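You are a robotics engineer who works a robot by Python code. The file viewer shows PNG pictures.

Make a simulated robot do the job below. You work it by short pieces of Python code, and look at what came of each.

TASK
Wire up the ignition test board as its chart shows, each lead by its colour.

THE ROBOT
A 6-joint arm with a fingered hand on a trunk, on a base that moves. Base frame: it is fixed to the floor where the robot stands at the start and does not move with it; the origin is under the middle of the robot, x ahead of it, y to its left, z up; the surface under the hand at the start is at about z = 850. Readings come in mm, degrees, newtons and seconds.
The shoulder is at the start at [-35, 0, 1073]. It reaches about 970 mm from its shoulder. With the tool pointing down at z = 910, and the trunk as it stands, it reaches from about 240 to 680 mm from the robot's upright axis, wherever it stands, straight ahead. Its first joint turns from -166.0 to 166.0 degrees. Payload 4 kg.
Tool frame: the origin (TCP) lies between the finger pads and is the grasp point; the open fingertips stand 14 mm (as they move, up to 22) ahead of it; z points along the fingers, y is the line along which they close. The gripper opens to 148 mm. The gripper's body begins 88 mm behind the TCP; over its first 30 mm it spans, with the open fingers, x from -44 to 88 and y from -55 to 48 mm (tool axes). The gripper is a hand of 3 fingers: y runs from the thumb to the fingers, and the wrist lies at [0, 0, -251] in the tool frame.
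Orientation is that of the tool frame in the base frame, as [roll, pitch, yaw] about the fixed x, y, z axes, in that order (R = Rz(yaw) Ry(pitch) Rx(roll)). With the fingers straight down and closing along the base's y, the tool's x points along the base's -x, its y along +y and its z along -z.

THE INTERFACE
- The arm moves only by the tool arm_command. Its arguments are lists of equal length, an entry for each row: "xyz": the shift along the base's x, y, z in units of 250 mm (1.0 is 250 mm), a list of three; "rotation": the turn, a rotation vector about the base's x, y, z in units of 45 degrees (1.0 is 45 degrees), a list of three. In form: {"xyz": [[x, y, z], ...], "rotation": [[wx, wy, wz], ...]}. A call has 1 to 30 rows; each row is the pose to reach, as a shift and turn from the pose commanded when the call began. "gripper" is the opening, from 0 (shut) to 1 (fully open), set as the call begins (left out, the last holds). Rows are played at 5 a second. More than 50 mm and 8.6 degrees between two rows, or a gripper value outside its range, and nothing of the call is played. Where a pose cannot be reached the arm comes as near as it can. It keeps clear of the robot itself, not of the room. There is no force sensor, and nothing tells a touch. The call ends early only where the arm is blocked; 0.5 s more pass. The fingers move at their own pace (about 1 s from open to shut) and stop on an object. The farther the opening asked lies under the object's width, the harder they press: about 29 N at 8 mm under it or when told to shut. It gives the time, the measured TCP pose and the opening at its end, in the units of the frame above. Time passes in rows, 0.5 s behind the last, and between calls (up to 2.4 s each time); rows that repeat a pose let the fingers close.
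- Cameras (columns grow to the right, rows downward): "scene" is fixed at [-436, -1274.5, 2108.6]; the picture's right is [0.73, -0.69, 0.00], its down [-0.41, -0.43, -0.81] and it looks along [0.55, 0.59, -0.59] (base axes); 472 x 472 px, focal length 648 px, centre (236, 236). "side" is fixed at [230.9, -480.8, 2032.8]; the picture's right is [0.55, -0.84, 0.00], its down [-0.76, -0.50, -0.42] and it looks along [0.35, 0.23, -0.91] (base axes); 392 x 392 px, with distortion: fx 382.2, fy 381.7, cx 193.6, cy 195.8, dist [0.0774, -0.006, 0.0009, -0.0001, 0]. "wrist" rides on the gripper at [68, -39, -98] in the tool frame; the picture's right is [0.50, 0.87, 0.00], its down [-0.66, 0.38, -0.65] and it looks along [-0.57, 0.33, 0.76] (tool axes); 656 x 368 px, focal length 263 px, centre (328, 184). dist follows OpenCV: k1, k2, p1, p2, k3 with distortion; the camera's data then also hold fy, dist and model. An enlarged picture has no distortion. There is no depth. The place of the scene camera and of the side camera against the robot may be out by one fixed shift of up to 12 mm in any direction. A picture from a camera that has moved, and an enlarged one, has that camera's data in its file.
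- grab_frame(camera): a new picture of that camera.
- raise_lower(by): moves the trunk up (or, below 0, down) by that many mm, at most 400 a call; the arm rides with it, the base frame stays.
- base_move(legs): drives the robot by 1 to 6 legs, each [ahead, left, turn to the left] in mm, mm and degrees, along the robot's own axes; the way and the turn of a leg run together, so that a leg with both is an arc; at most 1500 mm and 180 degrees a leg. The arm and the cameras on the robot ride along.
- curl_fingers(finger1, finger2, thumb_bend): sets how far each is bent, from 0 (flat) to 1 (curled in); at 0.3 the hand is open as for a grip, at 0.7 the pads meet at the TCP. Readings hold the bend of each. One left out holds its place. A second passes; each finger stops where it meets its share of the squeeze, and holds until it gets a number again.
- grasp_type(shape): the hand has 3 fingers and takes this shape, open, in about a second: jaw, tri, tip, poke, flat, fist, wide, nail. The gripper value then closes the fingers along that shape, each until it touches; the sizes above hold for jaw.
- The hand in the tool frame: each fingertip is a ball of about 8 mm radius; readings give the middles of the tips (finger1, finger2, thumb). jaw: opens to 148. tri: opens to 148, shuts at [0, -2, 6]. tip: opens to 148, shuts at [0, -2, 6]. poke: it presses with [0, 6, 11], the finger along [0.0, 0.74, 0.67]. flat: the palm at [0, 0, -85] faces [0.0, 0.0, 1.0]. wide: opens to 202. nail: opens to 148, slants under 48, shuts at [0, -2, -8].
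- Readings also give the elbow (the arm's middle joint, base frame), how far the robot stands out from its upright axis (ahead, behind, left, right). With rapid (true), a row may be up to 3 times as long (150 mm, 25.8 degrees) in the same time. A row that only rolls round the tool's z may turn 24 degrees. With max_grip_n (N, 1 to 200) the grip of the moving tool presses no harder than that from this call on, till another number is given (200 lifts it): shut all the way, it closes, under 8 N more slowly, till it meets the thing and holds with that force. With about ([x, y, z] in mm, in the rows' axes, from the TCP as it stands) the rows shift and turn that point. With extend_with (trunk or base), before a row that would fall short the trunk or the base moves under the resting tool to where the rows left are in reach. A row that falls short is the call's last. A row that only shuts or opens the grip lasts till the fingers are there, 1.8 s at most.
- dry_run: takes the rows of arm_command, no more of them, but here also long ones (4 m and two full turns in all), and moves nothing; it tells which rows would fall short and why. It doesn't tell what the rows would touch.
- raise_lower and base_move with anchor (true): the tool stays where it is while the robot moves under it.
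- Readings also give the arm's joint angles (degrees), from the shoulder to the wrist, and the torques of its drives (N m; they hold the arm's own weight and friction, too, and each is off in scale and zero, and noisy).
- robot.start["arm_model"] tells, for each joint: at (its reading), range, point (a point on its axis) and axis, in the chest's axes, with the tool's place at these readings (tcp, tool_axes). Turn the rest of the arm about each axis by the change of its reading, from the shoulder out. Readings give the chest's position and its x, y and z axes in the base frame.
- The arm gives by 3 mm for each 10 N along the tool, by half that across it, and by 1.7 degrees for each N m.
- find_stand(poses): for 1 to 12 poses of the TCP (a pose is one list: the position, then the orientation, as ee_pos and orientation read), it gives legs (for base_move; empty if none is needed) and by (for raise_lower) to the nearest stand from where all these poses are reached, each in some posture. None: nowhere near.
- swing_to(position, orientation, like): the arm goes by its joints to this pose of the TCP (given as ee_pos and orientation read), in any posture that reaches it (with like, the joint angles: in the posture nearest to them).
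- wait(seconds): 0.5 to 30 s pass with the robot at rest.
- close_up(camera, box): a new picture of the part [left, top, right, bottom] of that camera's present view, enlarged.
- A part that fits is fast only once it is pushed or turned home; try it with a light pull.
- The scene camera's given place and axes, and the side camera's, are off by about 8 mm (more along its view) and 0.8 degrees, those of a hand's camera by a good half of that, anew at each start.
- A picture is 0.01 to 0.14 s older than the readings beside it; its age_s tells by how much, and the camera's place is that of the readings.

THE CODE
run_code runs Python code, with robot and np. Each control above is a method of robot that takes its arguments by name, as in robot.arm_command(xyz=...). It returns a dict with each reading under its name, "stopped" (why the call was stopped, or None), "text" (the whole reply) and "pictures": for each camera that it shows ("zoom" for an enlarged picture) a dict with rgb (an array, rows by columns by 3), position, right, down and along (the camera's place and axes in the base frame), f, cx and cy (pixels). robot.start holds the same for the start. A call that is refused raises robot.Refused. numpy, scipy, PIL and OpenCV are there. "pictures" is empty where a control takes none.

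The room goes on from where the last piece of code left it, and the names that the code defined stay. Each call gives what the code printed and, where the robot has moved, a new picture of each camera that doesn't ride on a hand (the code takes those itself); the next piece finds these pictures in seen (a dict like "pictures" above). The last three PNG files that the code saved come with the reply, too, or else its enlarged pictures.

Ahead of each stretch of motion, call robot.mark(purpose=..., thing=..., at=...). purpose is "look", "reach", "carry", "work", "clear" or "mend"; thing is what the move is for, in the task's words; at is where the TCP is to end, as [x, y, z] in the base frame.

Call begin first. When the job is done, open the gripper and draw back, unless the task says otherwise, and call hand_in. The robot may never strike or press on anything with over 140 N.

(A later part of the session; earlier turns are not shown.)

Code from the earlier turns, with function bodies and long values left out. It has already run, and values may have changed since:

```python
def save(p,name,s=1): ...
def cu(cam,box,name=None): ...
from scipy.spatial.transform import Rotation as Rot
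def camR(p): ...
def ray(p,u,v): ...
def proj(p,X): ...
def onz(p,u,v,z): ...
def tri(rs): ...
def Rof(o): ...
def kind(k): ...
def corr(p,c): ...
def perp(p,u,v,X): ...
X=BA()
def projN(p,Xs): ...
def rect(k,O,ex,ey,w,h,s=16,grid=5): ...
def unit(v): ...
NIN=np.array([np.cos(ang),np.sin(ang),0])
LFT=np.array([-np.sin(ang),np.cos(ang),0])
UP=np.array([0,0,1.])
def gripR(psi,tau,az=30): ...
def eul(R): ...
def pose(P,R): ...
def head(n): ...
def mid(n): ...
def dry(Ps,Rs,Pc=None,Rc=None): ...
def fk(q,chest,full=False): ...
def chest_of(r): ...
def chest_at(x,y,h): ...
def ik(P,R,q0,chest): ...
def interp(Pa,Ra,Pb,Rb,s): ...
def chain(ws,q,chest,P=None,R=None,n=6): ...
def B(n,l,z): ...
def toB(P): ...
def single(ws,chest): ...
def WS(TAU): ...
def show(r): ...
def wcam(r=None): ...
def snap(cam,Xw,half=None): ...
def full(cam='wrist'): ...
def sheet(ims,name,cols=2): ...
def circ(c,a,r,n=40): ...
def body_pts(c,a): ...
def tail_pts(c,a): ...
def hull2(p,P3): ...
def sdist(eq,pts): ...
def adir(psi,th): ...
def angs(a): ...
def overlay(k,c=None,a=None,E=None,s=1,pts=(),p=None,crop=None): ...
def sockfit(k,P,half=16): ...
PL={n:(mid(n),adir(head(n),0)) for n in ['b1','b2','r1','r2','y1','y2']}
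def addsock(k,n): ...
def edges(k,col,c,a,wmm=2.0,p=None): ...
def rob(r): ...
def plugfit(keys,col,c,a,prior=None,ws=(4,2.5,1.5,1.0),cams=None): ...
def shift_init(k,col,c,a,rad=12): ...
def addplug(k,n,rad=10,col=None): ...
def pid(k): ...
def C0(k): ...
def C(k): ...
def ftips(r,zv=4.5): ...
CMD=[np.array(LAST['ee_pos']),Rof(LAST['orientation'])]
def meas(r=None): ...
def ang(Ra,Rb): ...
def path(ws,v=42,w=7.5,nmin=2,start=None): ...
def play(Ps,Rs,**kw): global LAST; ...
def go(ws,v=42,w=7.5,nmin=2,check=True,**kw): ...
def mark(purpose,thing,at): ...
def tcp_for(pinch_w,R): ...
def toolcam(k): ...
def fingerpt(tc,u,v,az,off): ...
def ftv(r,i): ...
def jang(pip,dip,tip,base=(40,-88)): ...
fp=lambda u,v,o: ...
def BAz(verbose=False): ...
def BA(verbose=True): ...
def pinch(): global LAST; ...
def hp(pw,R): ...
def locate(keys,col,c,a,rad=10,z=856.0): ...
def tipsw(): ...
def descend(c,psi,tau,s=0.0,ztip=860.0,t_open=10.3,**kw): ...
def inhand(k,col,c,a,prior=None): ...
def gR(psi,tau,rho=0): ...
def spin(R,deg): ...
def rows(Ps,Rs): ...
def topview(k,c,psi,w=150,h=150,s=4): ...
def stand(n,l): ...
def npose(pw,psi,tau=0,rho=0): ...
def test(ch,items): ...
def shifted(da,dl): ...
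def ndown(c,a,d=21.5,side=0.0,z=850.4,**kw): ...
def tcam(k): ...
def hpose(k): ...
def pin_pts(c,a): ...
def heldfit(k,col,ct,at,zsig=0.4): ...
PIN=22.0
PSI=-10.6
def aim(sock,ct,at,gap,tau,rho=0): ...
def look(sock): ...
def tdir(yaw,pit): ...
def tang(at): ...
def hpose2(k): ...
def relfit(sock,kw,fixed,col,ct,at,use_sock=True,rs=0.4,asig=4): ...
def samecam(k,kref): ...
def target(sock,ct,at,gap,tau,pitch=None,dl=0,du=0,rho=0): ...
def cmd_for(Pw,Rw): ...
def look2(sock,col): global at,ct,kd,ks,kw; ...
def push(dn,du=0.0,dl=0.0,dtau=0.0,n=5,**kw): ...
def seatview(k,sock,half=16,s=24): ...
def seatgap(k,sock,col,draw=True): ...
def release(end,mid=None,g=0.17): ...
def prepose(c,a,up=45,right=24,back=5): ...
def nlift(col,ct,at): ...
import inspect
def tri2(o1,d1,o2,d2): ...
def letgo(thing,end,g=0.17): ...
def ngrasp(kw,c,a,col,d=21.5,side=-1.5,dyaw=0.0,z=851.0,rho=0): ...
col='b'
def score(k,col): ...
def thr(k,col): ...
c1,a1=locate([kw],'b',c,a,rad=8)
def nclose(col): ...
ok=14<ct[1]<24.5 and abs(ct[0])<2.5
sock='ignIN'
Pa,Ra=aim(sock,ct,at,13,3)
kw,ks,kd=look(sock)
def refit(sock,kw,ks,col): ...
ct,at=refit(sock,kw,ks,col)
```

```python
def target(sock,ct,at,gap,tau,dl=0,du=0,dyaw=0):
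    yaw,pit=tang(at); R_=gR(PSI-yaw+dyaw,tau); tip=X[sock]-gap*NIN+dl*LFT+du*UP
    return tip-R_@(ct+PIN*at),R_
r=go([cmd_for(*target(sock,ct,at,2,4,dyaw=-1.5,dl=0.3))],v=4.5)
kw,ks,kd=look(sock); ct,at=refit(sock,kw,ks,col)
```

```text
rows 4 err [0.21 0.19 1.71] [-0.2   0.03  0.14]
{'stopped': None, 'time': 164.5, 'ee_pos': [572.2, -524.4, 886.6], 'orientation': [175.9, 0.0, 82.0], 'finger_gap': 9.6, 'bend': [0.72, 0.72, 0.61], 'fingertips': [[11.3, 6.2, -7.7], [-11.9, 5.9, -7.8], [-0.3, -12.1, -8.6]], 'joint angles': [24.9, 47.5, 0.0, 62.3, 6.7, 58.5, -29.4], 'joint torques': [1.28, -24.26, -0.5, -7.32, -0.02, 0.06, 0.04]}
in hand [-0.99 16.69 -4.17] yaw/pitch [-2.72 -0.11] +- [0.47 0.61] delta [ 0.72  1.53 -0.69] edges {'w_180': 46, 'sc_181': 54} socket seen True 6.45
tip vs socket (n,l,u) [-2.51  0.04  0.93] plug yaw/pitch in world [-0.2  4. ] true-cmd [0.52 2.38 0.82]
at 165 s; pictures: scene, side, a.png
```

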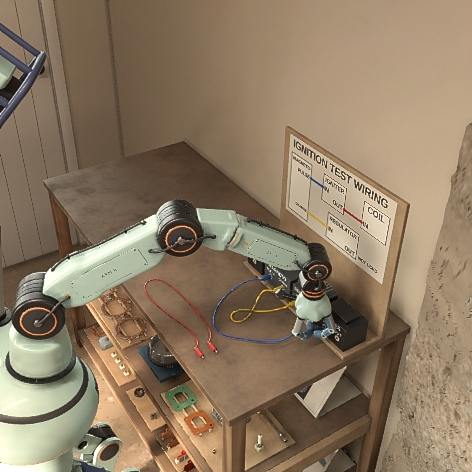

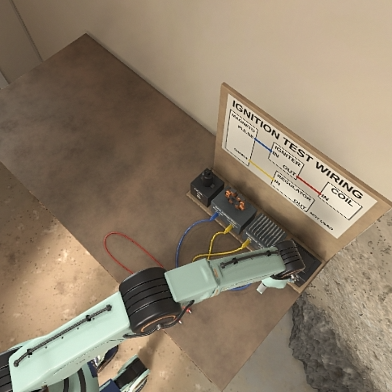

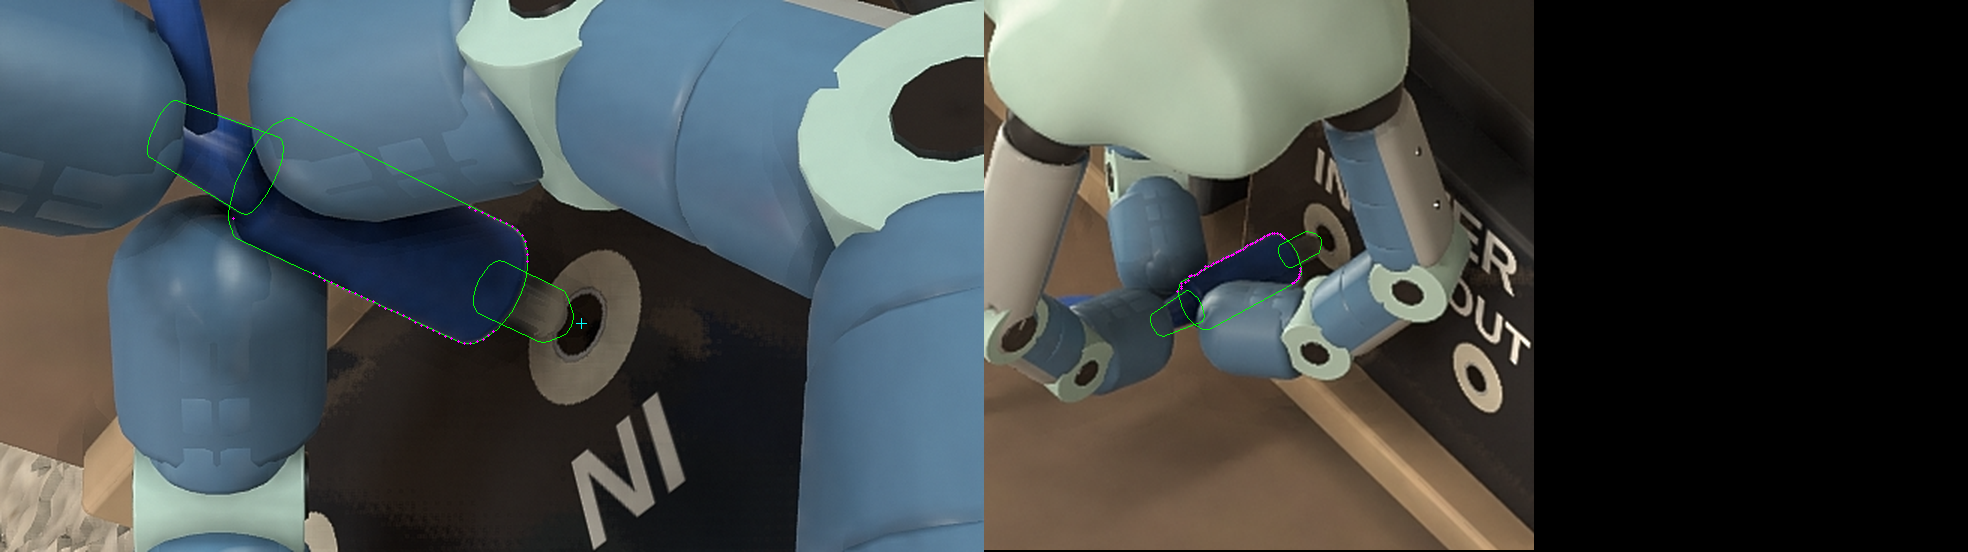

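```python
mark('work','blue lead plug into IGNITER IN',aim(sock,ct,at,-9,9)[0])
W=[cmd_for(*target(sock,ct,at,g_,4,dyaw=-0.3,dl=-0.2,du=0.15)) for g_ in (1.2,-0.8,-2.8,-4.5)]
r=play([w_[0] for w_ in W],[w_[1] for w_ in W])
look2(sock,col)
```

```text
rows 4 err [-2.03  1.75  1.03] [-0.06  0.12  0.14]
{'stopped': None, 'time': 165.7, 'ee_pos': [576.8, -524.3, 885.2], 'orientation': [176.1, -0.1, 81.9], 'finger_gap': 9.5, 'bend': [0.72, 0.73, 0.61], 'fingertips': [[12.5, 5.2, -8.2], [-11.3, 5.3, -7.3], [0.1, -11.6, -8.6]], 'joint angles': [24.7, 48.7, 0.0, 60.1, 6.5, 59.5, -29.0], 'joint torques': [0.65, -25.44, -0.5, -8.94, 0.36, -0.73, 0.03]}
in hand [-0.18 15.93 -5.03] yaw/pitch [-1.02  2.11] +- [0.44 0.58] delta [0.5  0.1  0.48] edges {'w_183': 46, 'sc_184': 56} socket seen False None
tip vs socket (n,l,u) [ 1.68 -0.12  1.67] plug yaw/pitch in world [1.4 6. ] true-cmd [-1.6   1.39  0.74]
at 166 s; pictures: scene, side, a.png, b.png
```

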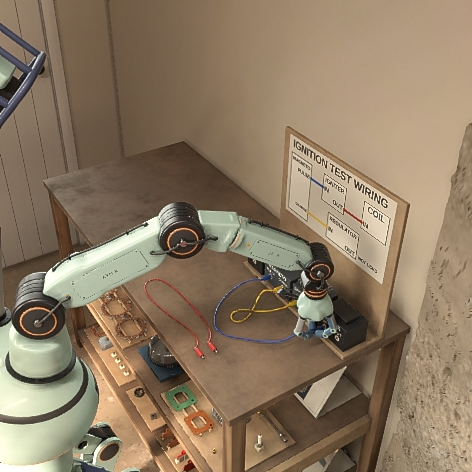

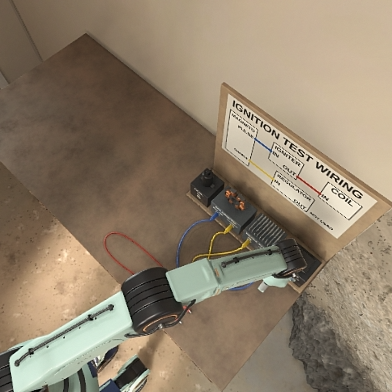

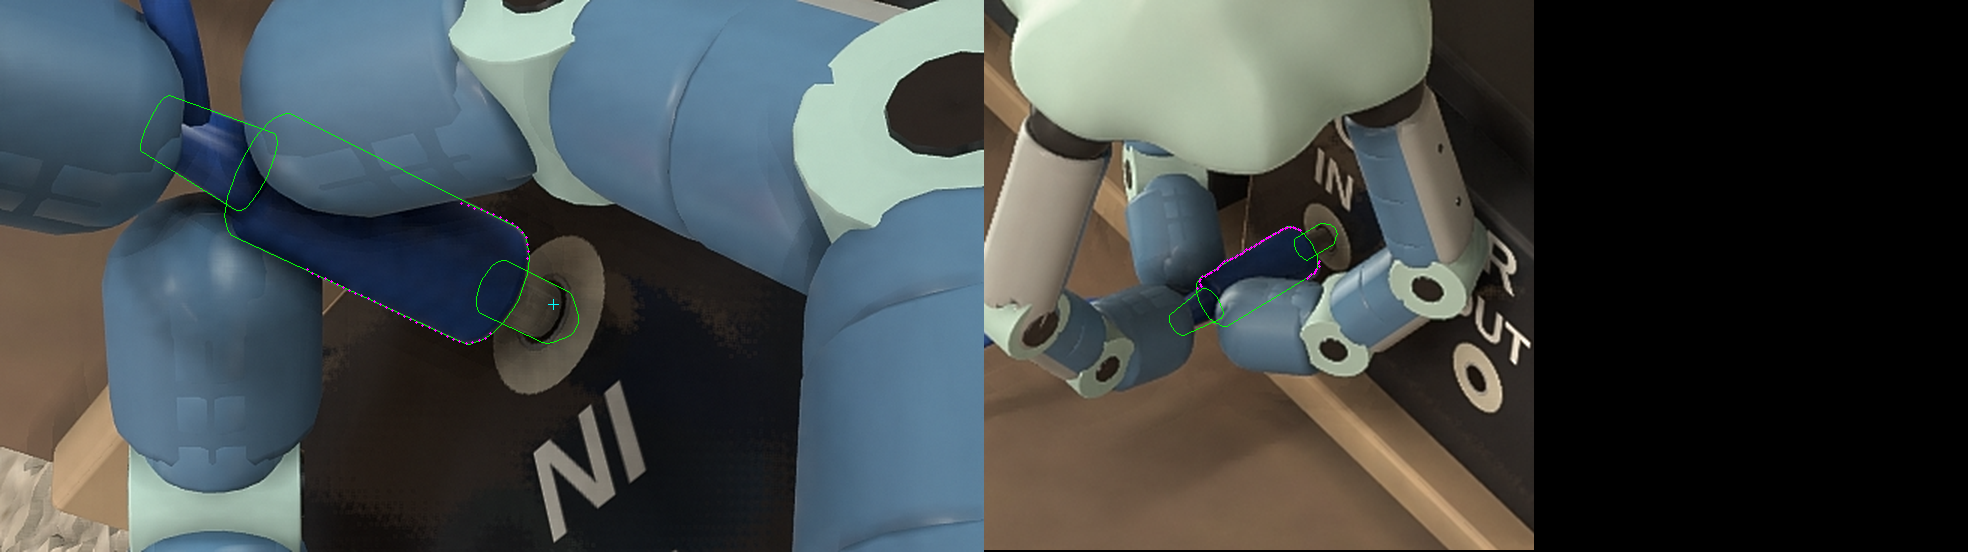

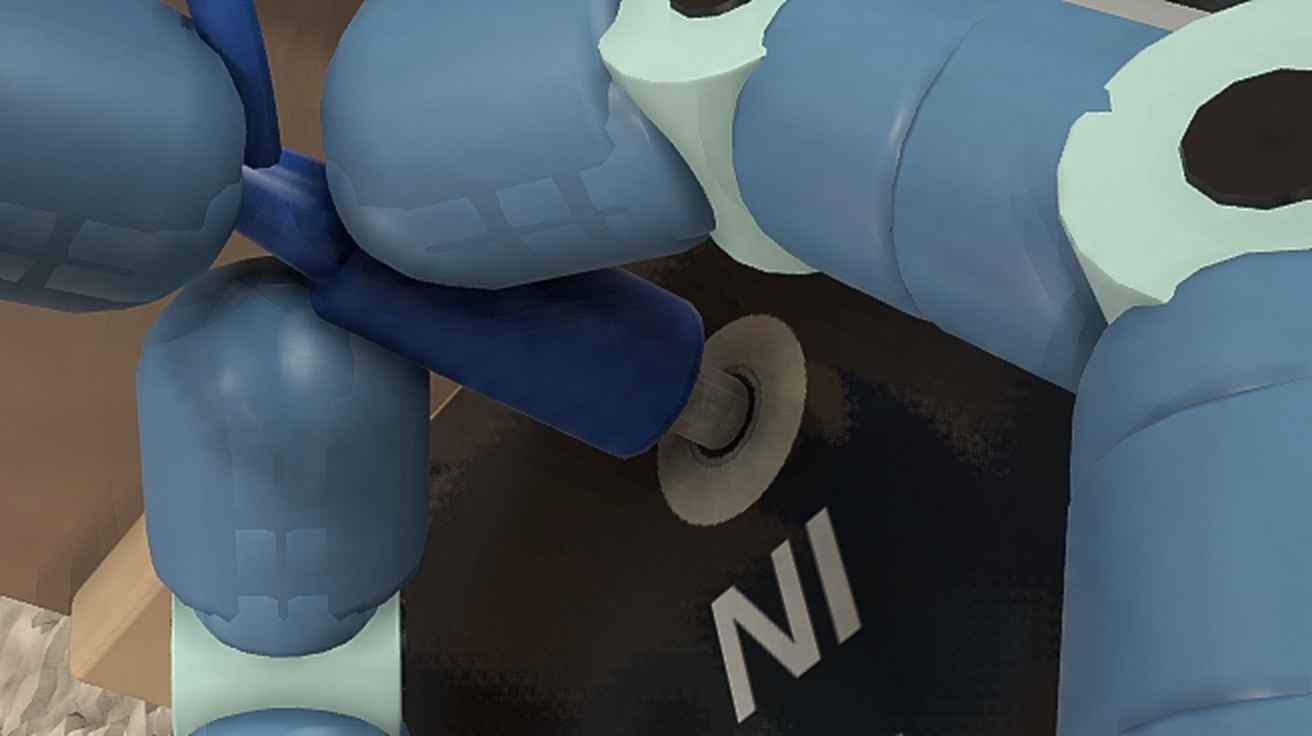

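```python
def push(dn,du=0.0,dl=0.0,dtau=0.0,dyaw=0.0,n=5,lead=1.0,**kw):
    R2=Rot.from_rotvec(UP*np.radians(dyaw)).as_matrix()@Rot.from_rotvec(-LFT*np.radians(dtau)).as_matrix()@CMD[1]; piv=ct-12*at
    Ps,Rs=[],[]
    for i in range(n):
        s=(i+1)/n; s2=min(1,s*lead); R_=interp(CMD[0],CMD[1],CMD[0],R2,s2)[1]
        Ps.append(CMD[0]+CMD[1]@piv+s*dn*NIN+s2*(du*UP+dl*LFT)-R_@piv); Rs.append(R_)
    return play(Ps,Rs,**kw)
r=push(8,du=3.2,dl=0.3,dtau=5.0,dyaw=-2.0,n=8,lead=1.5,gripper=0.0,max_grip_n=12)
ks=snap('scene',X[sock]-20*NIN); P,R=meas(); kw=snap('wrist',P+R@[0,30,-4],90)
ct,at=refit(None,kw,ks,col); g,o=seatgap(kw,sock,col); sheet([overlay(kw,s=2)],'b.png')
```

```text
rows 8 err [-5.4   1.6   2.02] [0.05 0.1  0.03]
{'stopped': None, 'time': 167.5, 'ee_pos': [581.8, -525.6, 889.1], 'orientation': [171.1, 0.0, 79.8], 'finger_gap': 9.5, 'bend': [0.73, 0.73, 0.61], 'fingertips': [[12.6, 2.8, -8.0], [-10.7, 2.3, -9.0], [0.3, -11.0, -10.7]], 'joint angles': [25.2, 46.0, 0.0, 65.3, 9.5, 52.6, -29.4], 'joint torques': [-0.23, -25.94, -0.44, -10.68, 0.86, -2.01, 0.02]}
in hand [ 0.02 15.82 -2.62] yaw/pitch [ -0.37 -11.45] +- [0.54 0.58] delta [0.51 0.05 0.49] edges {'w_187': 44, 'sc_186': 51} socket seen False None
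ignIN ring pts 3 off [ 1.5  -0.22] gap 0.34 yaw/pitch [ 2.6 -2.1] {'w_187': (43, 0.18)}
at 168 s; pictures: scene, side, a.png, b.png
```

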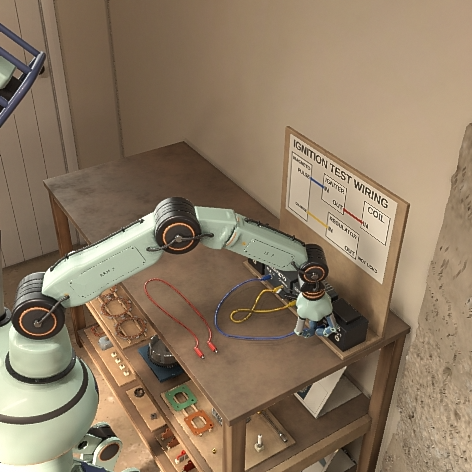

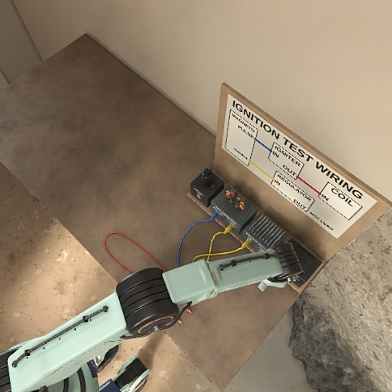

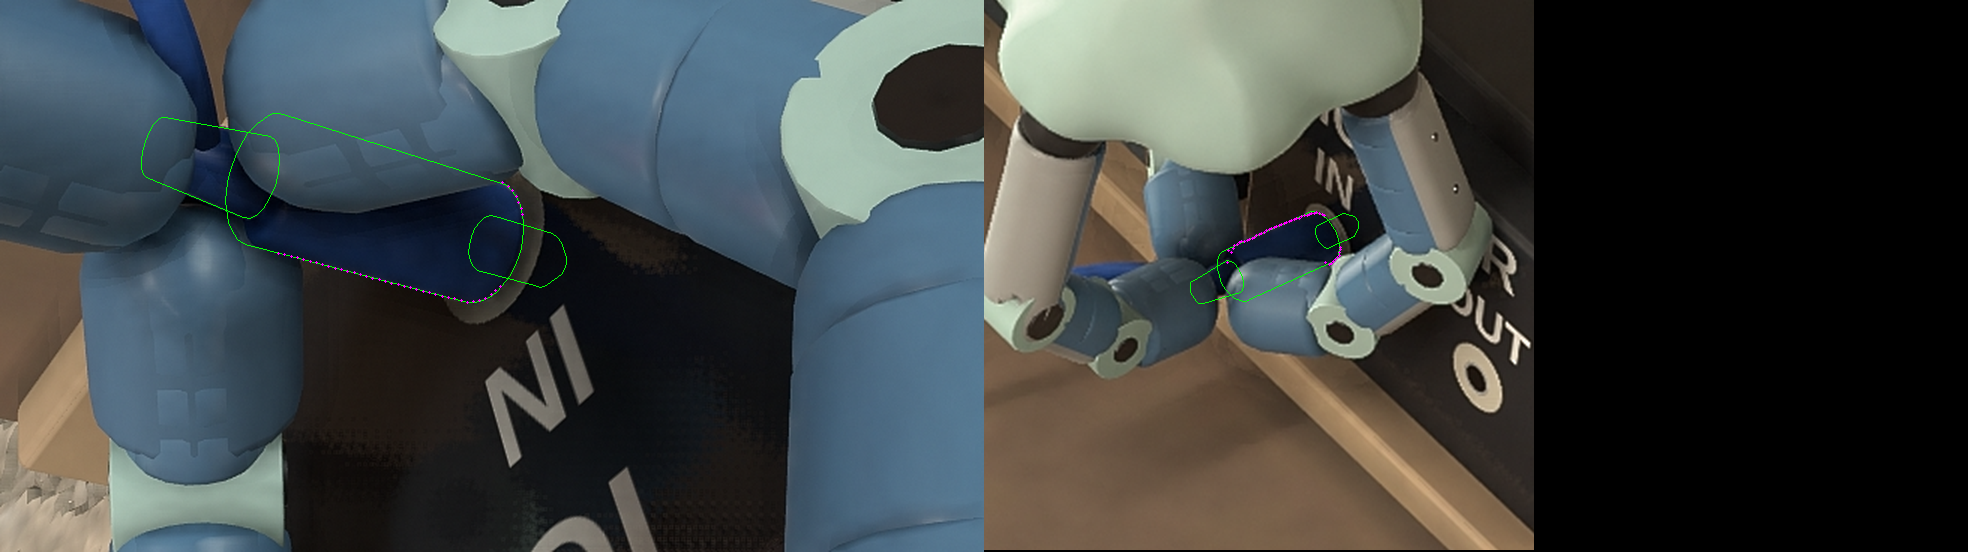

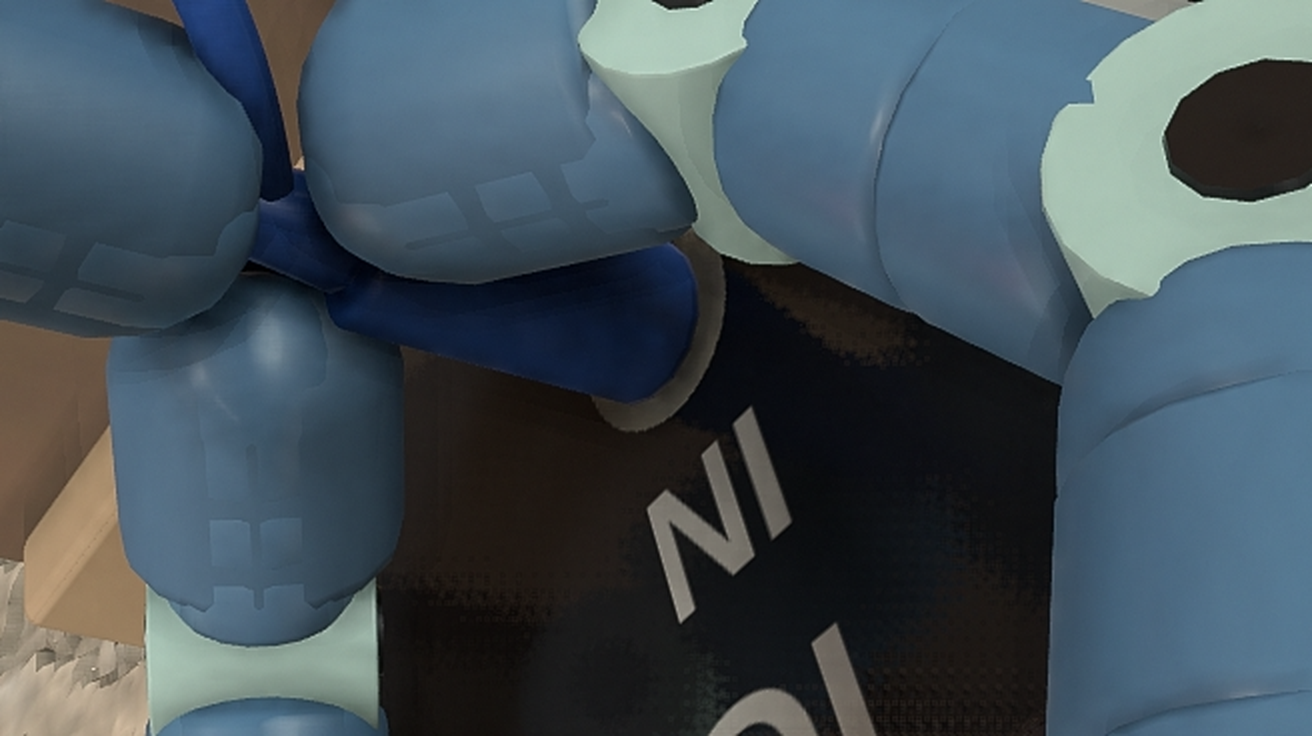

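```python
src=inspect.getsource(seatgap).replace("and b_[2]>0.7*b_[0] and b_[0]>0.7*b_[2]","and (b_[2]>0.7*b_[0] and b_[0]>0.7*b_[2] or b_.sum()<85 and a_.sum()>1.8*b_.sum() and b_.max()<34)")
exec(src); seatgap_src=src
g,o0=seatgap(kw,sock,col)
r=push(2.3,du=-0.7,dl=0.4,dtau=1.5,n=3)
ks=snap('scene',X[sock]-20*NIN); P,R=meas(); kw=snap('wrist',P+R@[0,30,-4],90)
ct,at=refit(None,kw,ks,col); g,o=seatgap(kw,sock,col); sheet([overlay(kw,s=2),o],'b.png',1)
```

```text
ignIN ring pts 38 off [ 1.98 -0.15] gap 0.12 yaw/pitch [ 1.8 -1.6] {'w_187': (43, 0.06)}
rows 3 err [-6.48  1.46  1.9 ] [0.07 0.2  0.03]
{'stopped': None, 'time': 168.5, 'ee_pos': [583.2, -525.8, 888.2], 'orientation': [169.7, 0.0, 79.8], 'finger_gap': 8.4, 'bend': [0.74, 0.75, 0.61], 'fingertips': [[10.3, 0.8, -9.7], [-8.5, 0.8, -10.0], [0.3, -11.0, -10.7]], 'joint angles': [25.3, 45.5, 0.0, 66.8, 10.5, 50.5, -30.2], 'joint torques': [-2.25, -27.68, -0.43, -12.97, 1.41, -3.4, 0.04]}
in hand [-0.01 16.43 -2.77] yaw/pitch [ -1.59 -12.74] +- [0.61 0.64] delta [-0.06  0.51  0.26] edges {'w_189': 49, 'sc_188': 41} socket seen False None
ignIN ring pts 34 off [ 1.9  -1.23] gap -0.67 yaw/pitch [ 1. -1.] {'w_189': (50, 0.09)}
at 168 s; pictures: scene, side, a.png, b.png
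```

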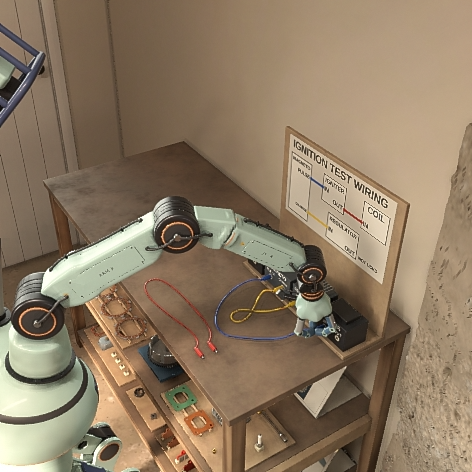

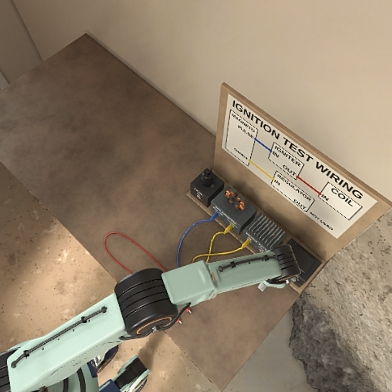

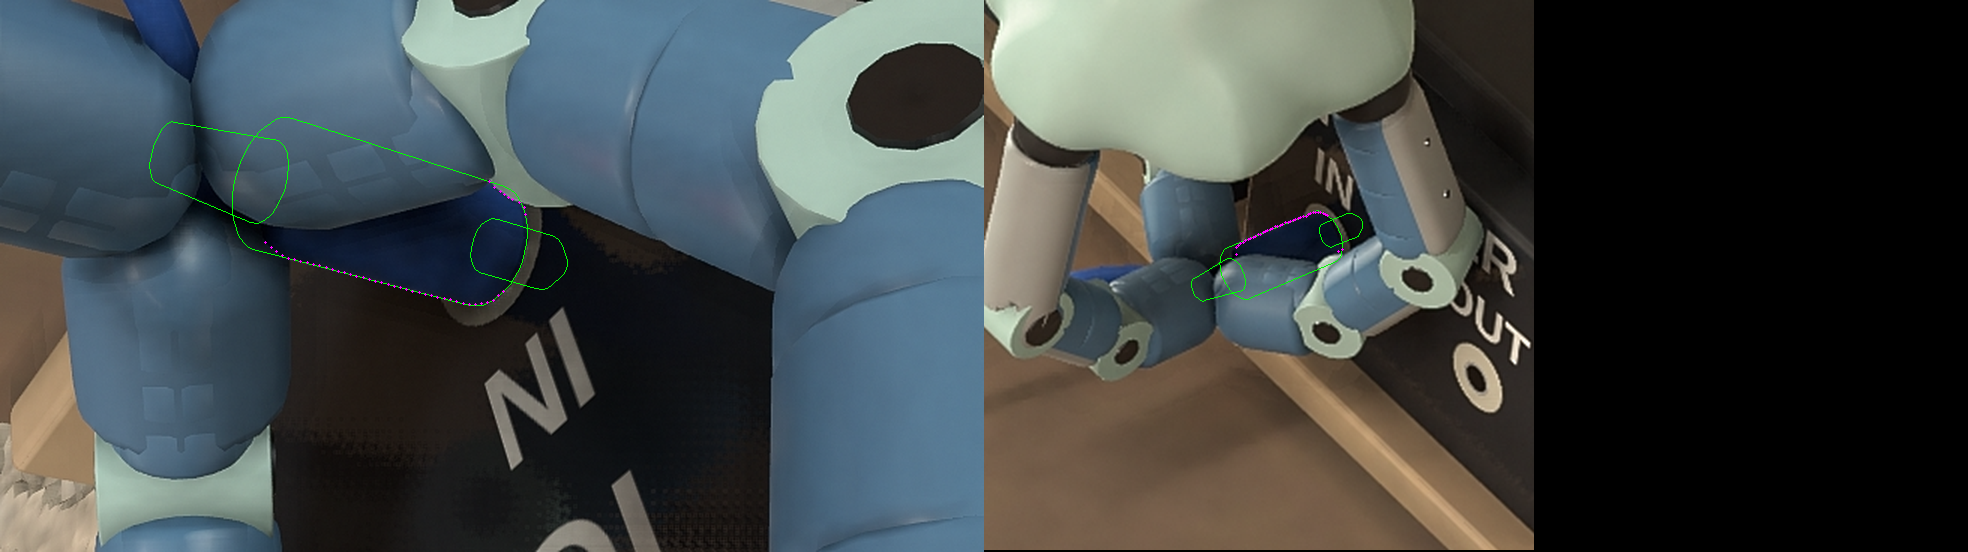

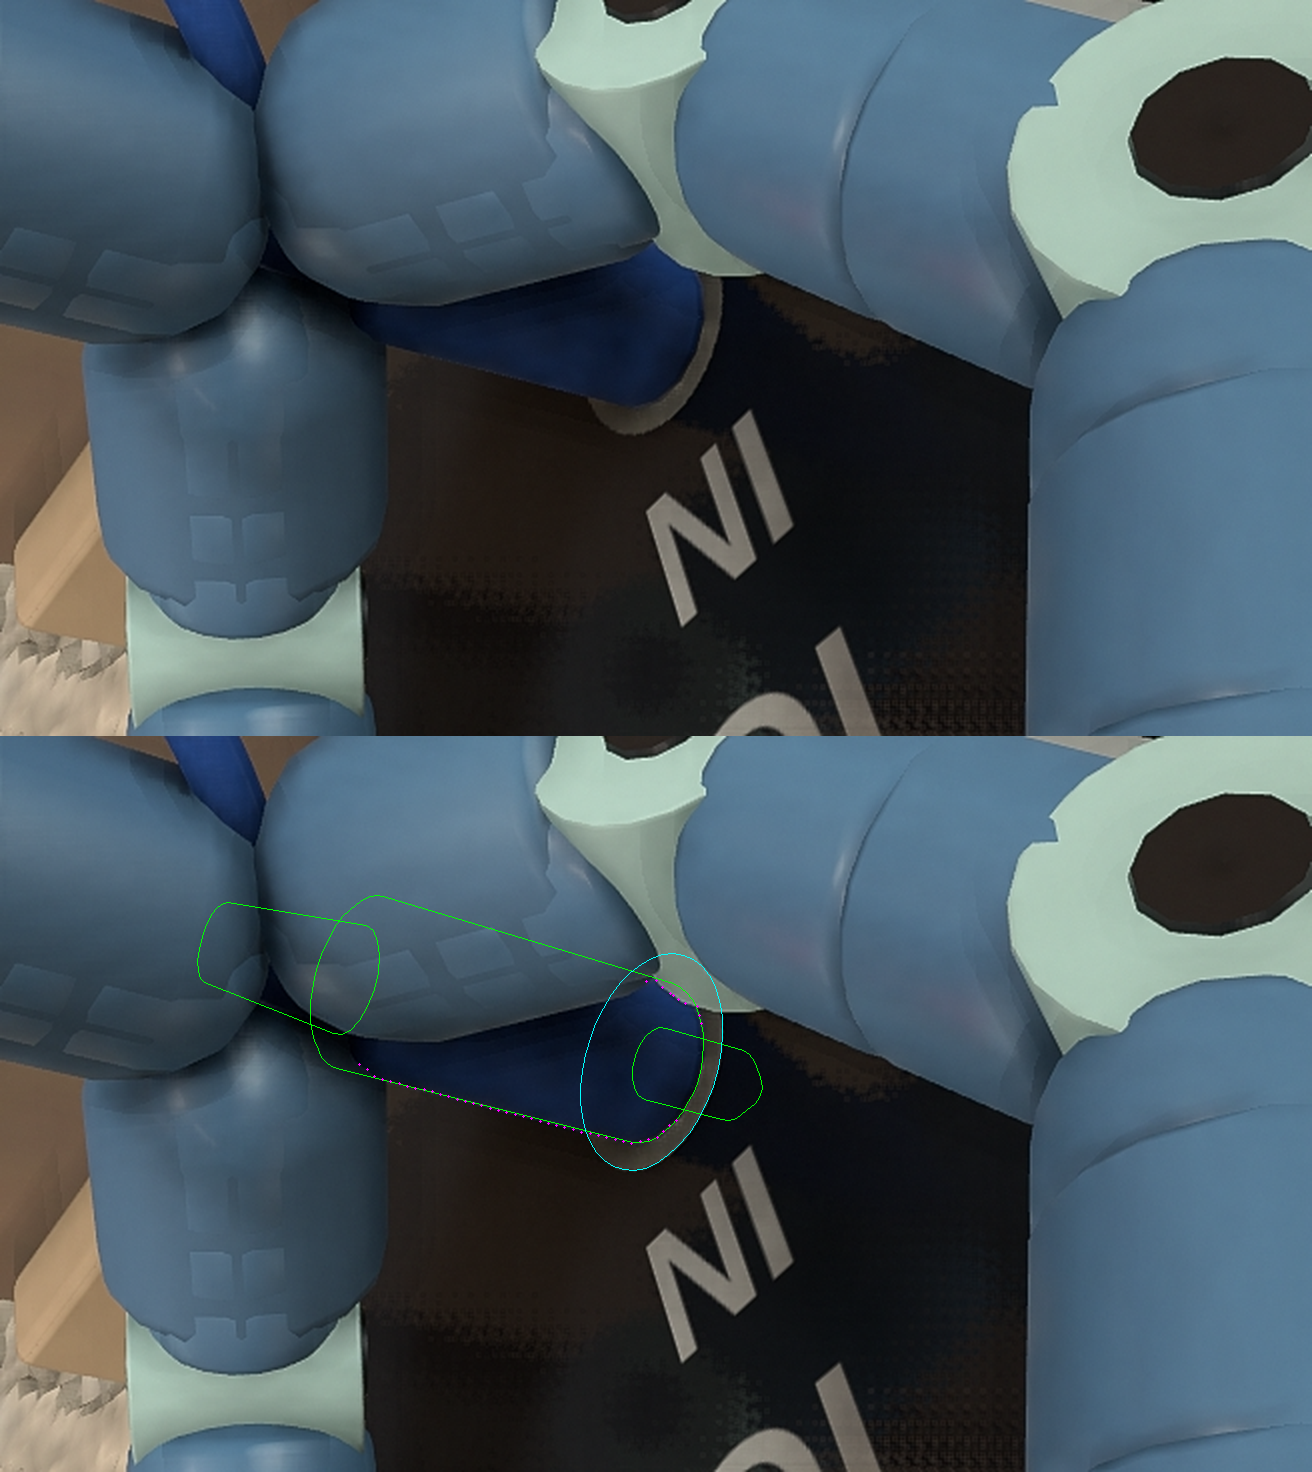

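```python
r=push(-12,du=-0.6,n=5)
kw,ks,kd=look(sock); g,o=seatgap(kw,sock,col)
cm=(PL['r1'][0]+PL['r2'][0])/2; ks2=snap('scene',cm+[10,30,0]); kd2=snap('side',cm); ks3=snap('scene',cm+[120,80,0],90)
r1=locate([ks2],'r',*PL['r1'],rad=10); e1=plugfit.E[ks2][0]; r2=locate([ks2],'r',*PL['r2'],rad=10)
sheet([overlay(kw),overlay(ks2,*r1,e1),kd2,ks3],'a.png')
```

```text
rows 5 err [ 0.72 -0.35  0.3 ] [-0.14  0.13  0.03]
{'stopped': None, 'time': 169.9, 'ee_pos': [578.6, -525.4, 886.0], 'orientation': [169.6, 0.2, 79.8], 'finger_gap': 3.0, 'bend': [0.74, 0.75, 0.63], 'fingertips': [[10.1, 3.7, -8.8], [-8.0, 3.0, -9.5], [-0.4, -6.9, -10.5]], 'joint angles': [25.5, 44.2, 0.0, 69.4, 10.8, 48.9, -30.9], 'joint torques': [2.0, -23.33, -0.48, -5.85, -0.16, 0.69, 0.03]}
ignIN ring pts 21 off [1.68 2.19] gap -0.47 yaw/pitch [-0.3  0.1] {'w_190': (54, 0.06)}
plug [ 365.27 -357.12  855.98] [-99.4  -0.1] {'sc_193': (92, 0.1)}
plug [ 325.65 -350.24  856.  ] [-99.6  -0.1] {'sc_193': (92, 0.04)}
at 170 s; pictures: scene, side, a.png
```

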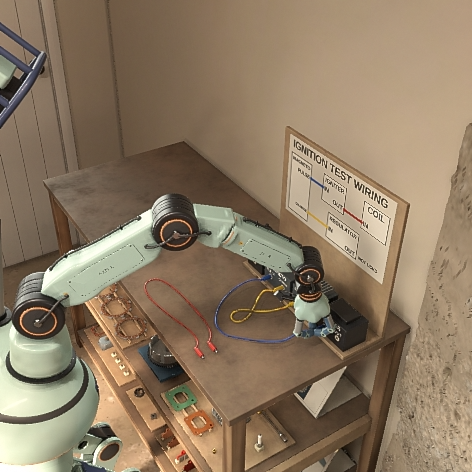

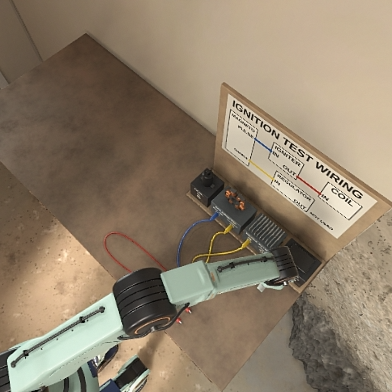

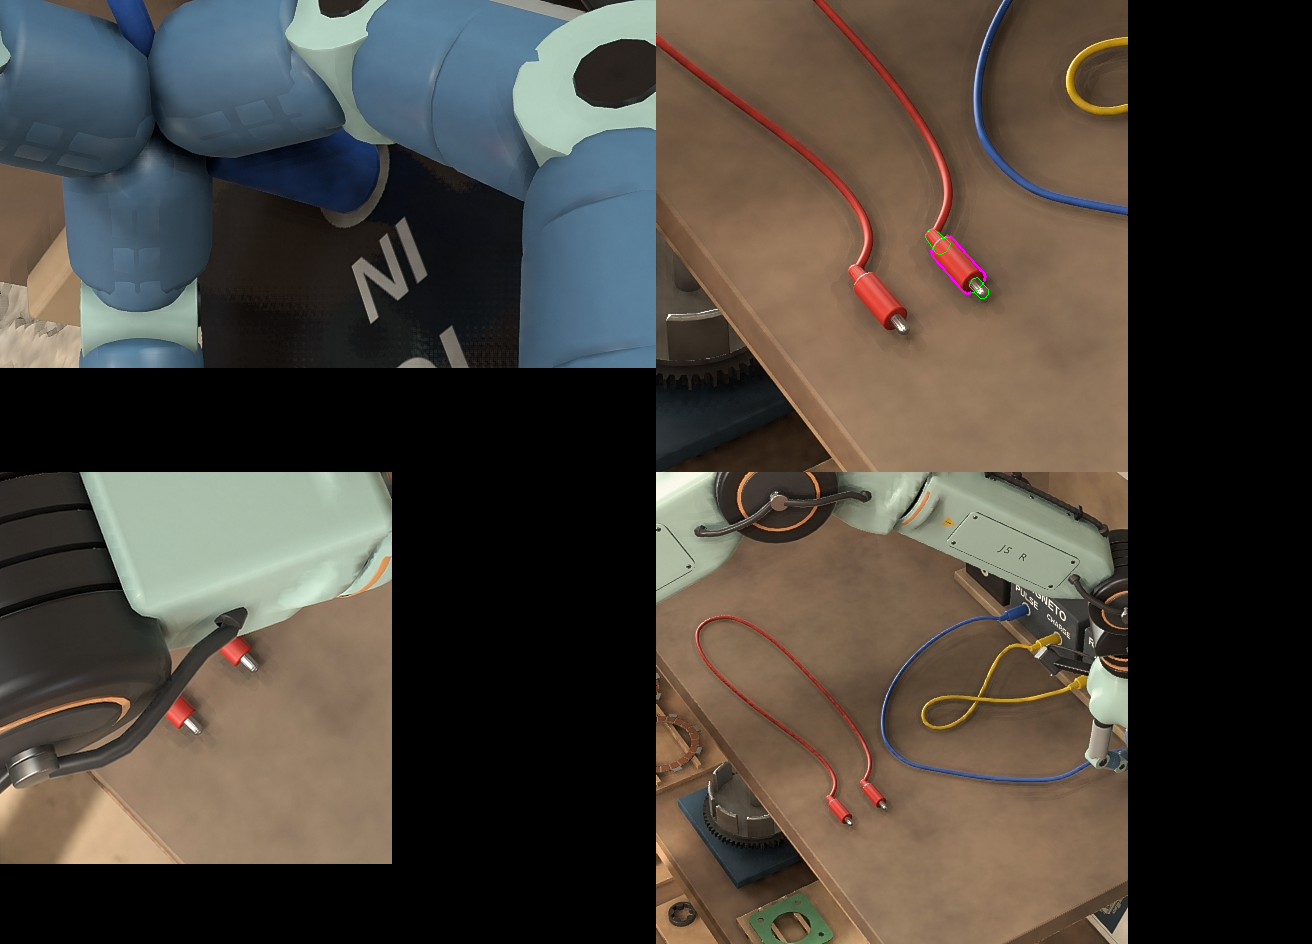

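```python
c,a=r1; tv=topview(ks2,c,angs(a)[0],w=160,h=160,s=4); tv.save('a.png')
Pp,Rp=prepose(c,a); Rp=gR(angs(a)[0],0,3); print(toB(Pp),toB(CMD[0]))
Ps,Rs=path([(B(-85,-245,942),gR(-20,7)),(B(-215,-170,940),gR(-75,1,1)),(Pp,Rp),(Pp-[0,0,45],Rp)],v=42)
print(len(Ps),robot.dry_run(**rows(Ps,Rs))['text'])
```

```text
[-299.74 -104.76  896.  ] [ -35.43 -251.2   885.7 ]
20 every row is in reach
fingertips at the last pose, as now bent (base frame): [[354.0, -337.0, 860.0], [336.0, -333.0, 861.0], [346.0, -325.0, 862.0]]
at 170 s; pictures: scene, side, a.png
```

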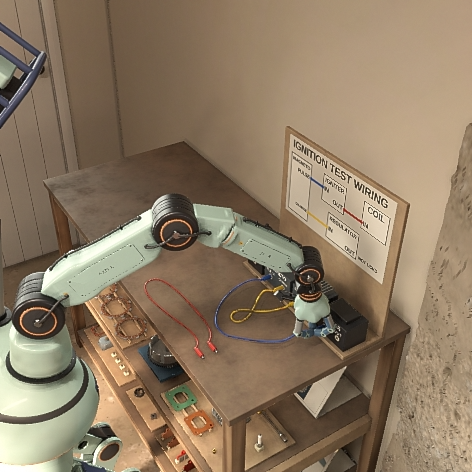

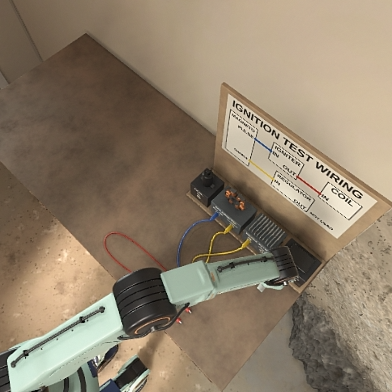

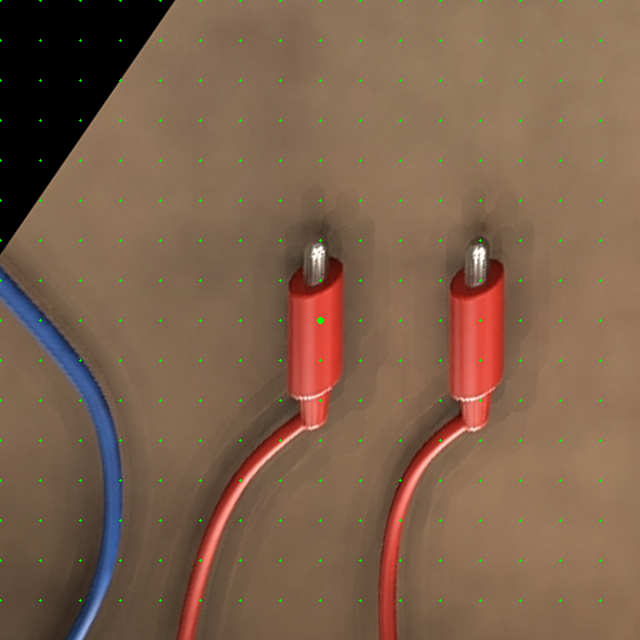

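```python
letgo('blue lead plug in IGNITER IN',(B(-82,-243,940),gR(-17,7)))
mark('reach','red lead, first plug',npose(c-8.5*a,angs(a)[0])[0])
r=go([(B(-225,-160,938),gR(-76,1,1)),(Pp,Rp)],v=42)
col='r'
kw=snap('wrist',c,90); c1,a1=locate([kw],col,c,a,rad=8); E1=plugfit.E[kw][0]; print(hpose(kw)[0]-CMD[0])
kf=full('wrist'); ks=snap('scene',X['ignIN']+20*LFT-20*NIN); kd=snap('side',X['ignIN']+20*LFT-20*NIN)
sheet([overlay(kw,c1,a1,E1),kf,ks,kd],'a.png')
```

```text
rows 6 err [-1.62 -0.68  0.2 ] [-0.15 -0.48 -0.2 ]
{'stopped': None, 'time': 172.2, 'ee_pos': [532.0, -509.1, 940.2], 'orientation': [172.5, 0.0, 72.8], 'finger_gap': 25.1, 'bend': [0.68, 0.68, 0.57], 'fingertips': [[18.1, 10.1, -8.4], [-18.0, 9.8, -8.4], [0.1, -21.1, -7.9]], 'joint angles': [26.3, 34.5, 0.0, 78.5, 8.1, 51.8, -22.9], 'joint torques': [1.08, -21.41, -0.39, -7.22, -0.01, 0.01, 0.04]}
rows 14 err [-0.42  0.89 -1.3 ] [-0.07  0.21 -0.11]
{'stopped': None, 'time': 175.5, 'ee_pos': [344.6, -331.6, 894.7], 'orientation': [179.9, 3.2, -9.5], 'finger_gap': 25.1, 'bend': [0.68, 0.68, 0.57], 'fingertips': [[18.1, 10.1, -8.4], [-18.0, 9.8, -8.4], [0.1, -21.1, -7.9]], 'joint angles': [18.2, 13.0, 0.0, 126.4, 3.3, 34.9, 69.0], 'joint torques': [0.38, -14.14, -0.44, -4.67, 0.1, 0.22, -0.04]}
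plug [ 363.58 -355.84  856.15] [-99.7  -0. ] {'w_196': (90, 0.12)}
[-0.81  2.37  0.48]
at 175 s; pictures: scene, side, a.png
```

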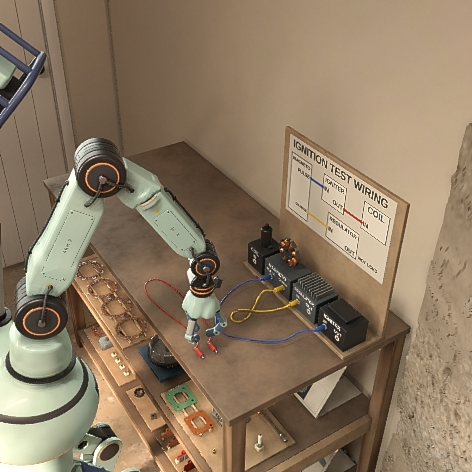

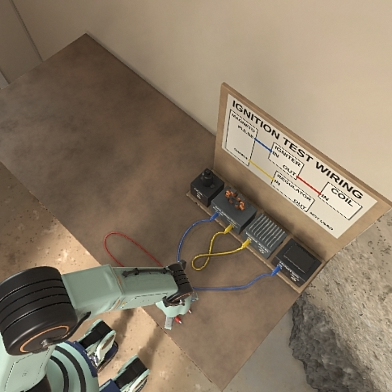

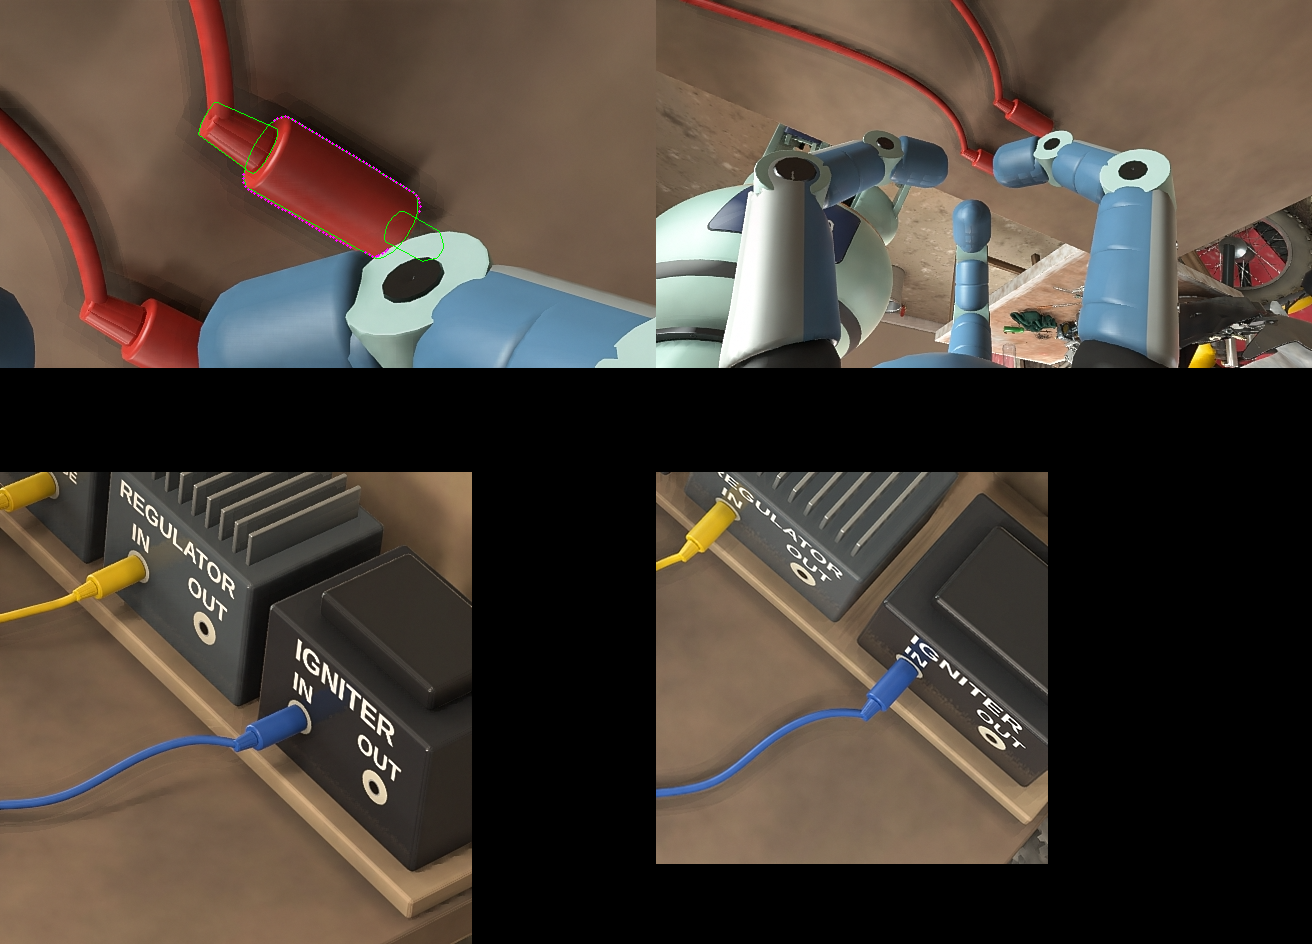

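```python
k4,ct,at=ngrasp(kw,c1,a1,col,d=21.5,side=2.7,rho=5,z=851.4)
```

```text
rows 7 err [0.56 1.09 1.4 ] [ 0.18 -0.13  0.08]
{'stopped': None, 'time': 177.1, 'ee_pos': [369.7, -341.7, 852.8], 'orientation': [-179.8, 4.9, -9.5], 'finger_gap': 25.1, 'bend': [0.68, 0.68, 0.57], 'fingertips': [[18.1, 10.1, -8.4], [-18.0, 9.8, -8.4], [0.1, -21.1, -7.9]], 'joint angles': [17.3, 22.1, 0.0, 120.6, 2.6, 33.0, 70.3], 'joint torques': [0.9, -16.58, -0.39, -4.2, 0.05, 0.08, -0.04]}
plug [ 364.26 -355.74  856.26] [-99.9   0. ] {'w_200': (81, 0.07)}
before closing, in tool [-2.48 16.25 -3.9 ] [-0.5  0. ] z 852.2 852.8
at 177 s; pictures: scene, side, a.png
```

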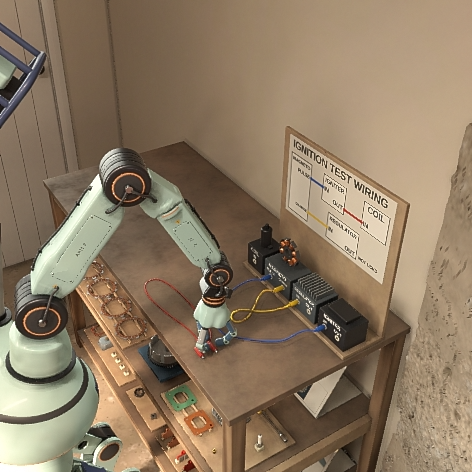

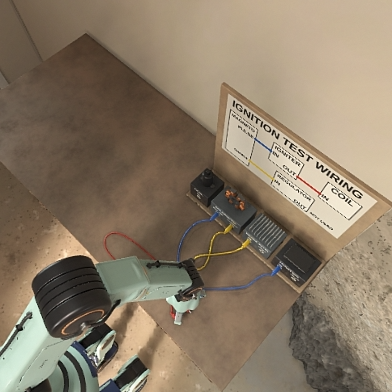

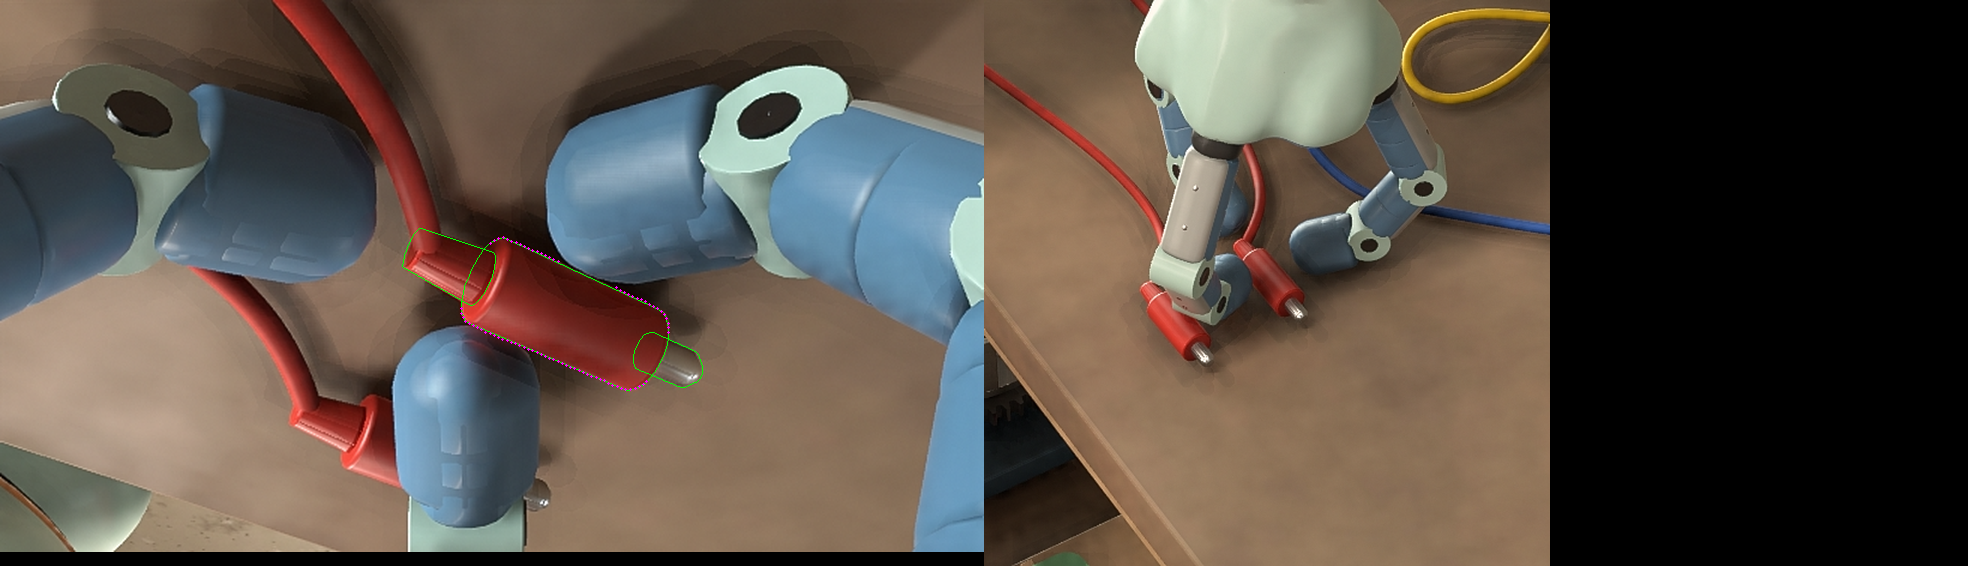

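```python
ct,at=nclose(col)
ok=14<ct[1]<24.5 and abs(ct[0])<2.5
if ok:
    mark('carry','red lead plug to COIL IN',aim('coilIN',ct,at,-9,4)[0])
    ct,at=nlift(col,ct,at)
```

```text
rows 1 err [0.46 0.99 1.5 ] [ 0.18 -0.13  0.08]
{'stopped': None, 'time': 178.4, 'ee_pos': [369.6, -341.8, 852.9], 'orientation': [-179.8, 4.9, -9.5], 'finger_gap': 5.0, 'bend': [0.74, 0.74, 0.63], 'fingertips': [[8.7, 4.9, -9.3], [-9.7, 4.4, -9.1], [0.1, -8.1, -8.4]], 'joint angles': [17.3, 22.1, 0.0, 120.7, 2.6, 33.0, 70.3], 'joint torques': [0.73, -15.68, -0.34, -4.48, 0.07, 0.11, -0.05]}
in hand [-0.03 22.57 -4.11] yaw/pitch [ 0.86 -0.29] +- [0.38 0.48] delta [ 0.2  -0.79 -0.42] edges {'w_202': 62, 'sc_203': 83} socket seen False None
rows 3 err [-0.14  0.19  1.6 ] [ 0.16 -0.23  0.08]
{'stopped': None, 'time': 179.5, 'ee_pos': [369.0, -342.6, 877.0], 'orientation': [-179.8, 4.8, -9.5], 'finger_gap': 2.6, 'bend': [0.73, 0.73, 0.64], 'fingertips': [[8.8, 4.8, -7.5], [-10.2, 4.4, -7.6], [-0.2, -8.1, -8.4]], 'joint angles': [17.5, 19.0, 0.0, 120.4, 2.4, 36.3, 70.3], 'joint torques': [1.05, -15.75, -0.43, -5.03, 0.04, 0.24, -0.04]}
in hand [-0.41 22.22 -3.89] yaw/pitch [-0.42 -0.18] +- [0.37 0.48] delta [-0.12 -0.24 -0.27] edges {'w_204': 61, 'sc_205': 85} socket seen False None
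at 179 s; pictures: scene, side, a.png
```

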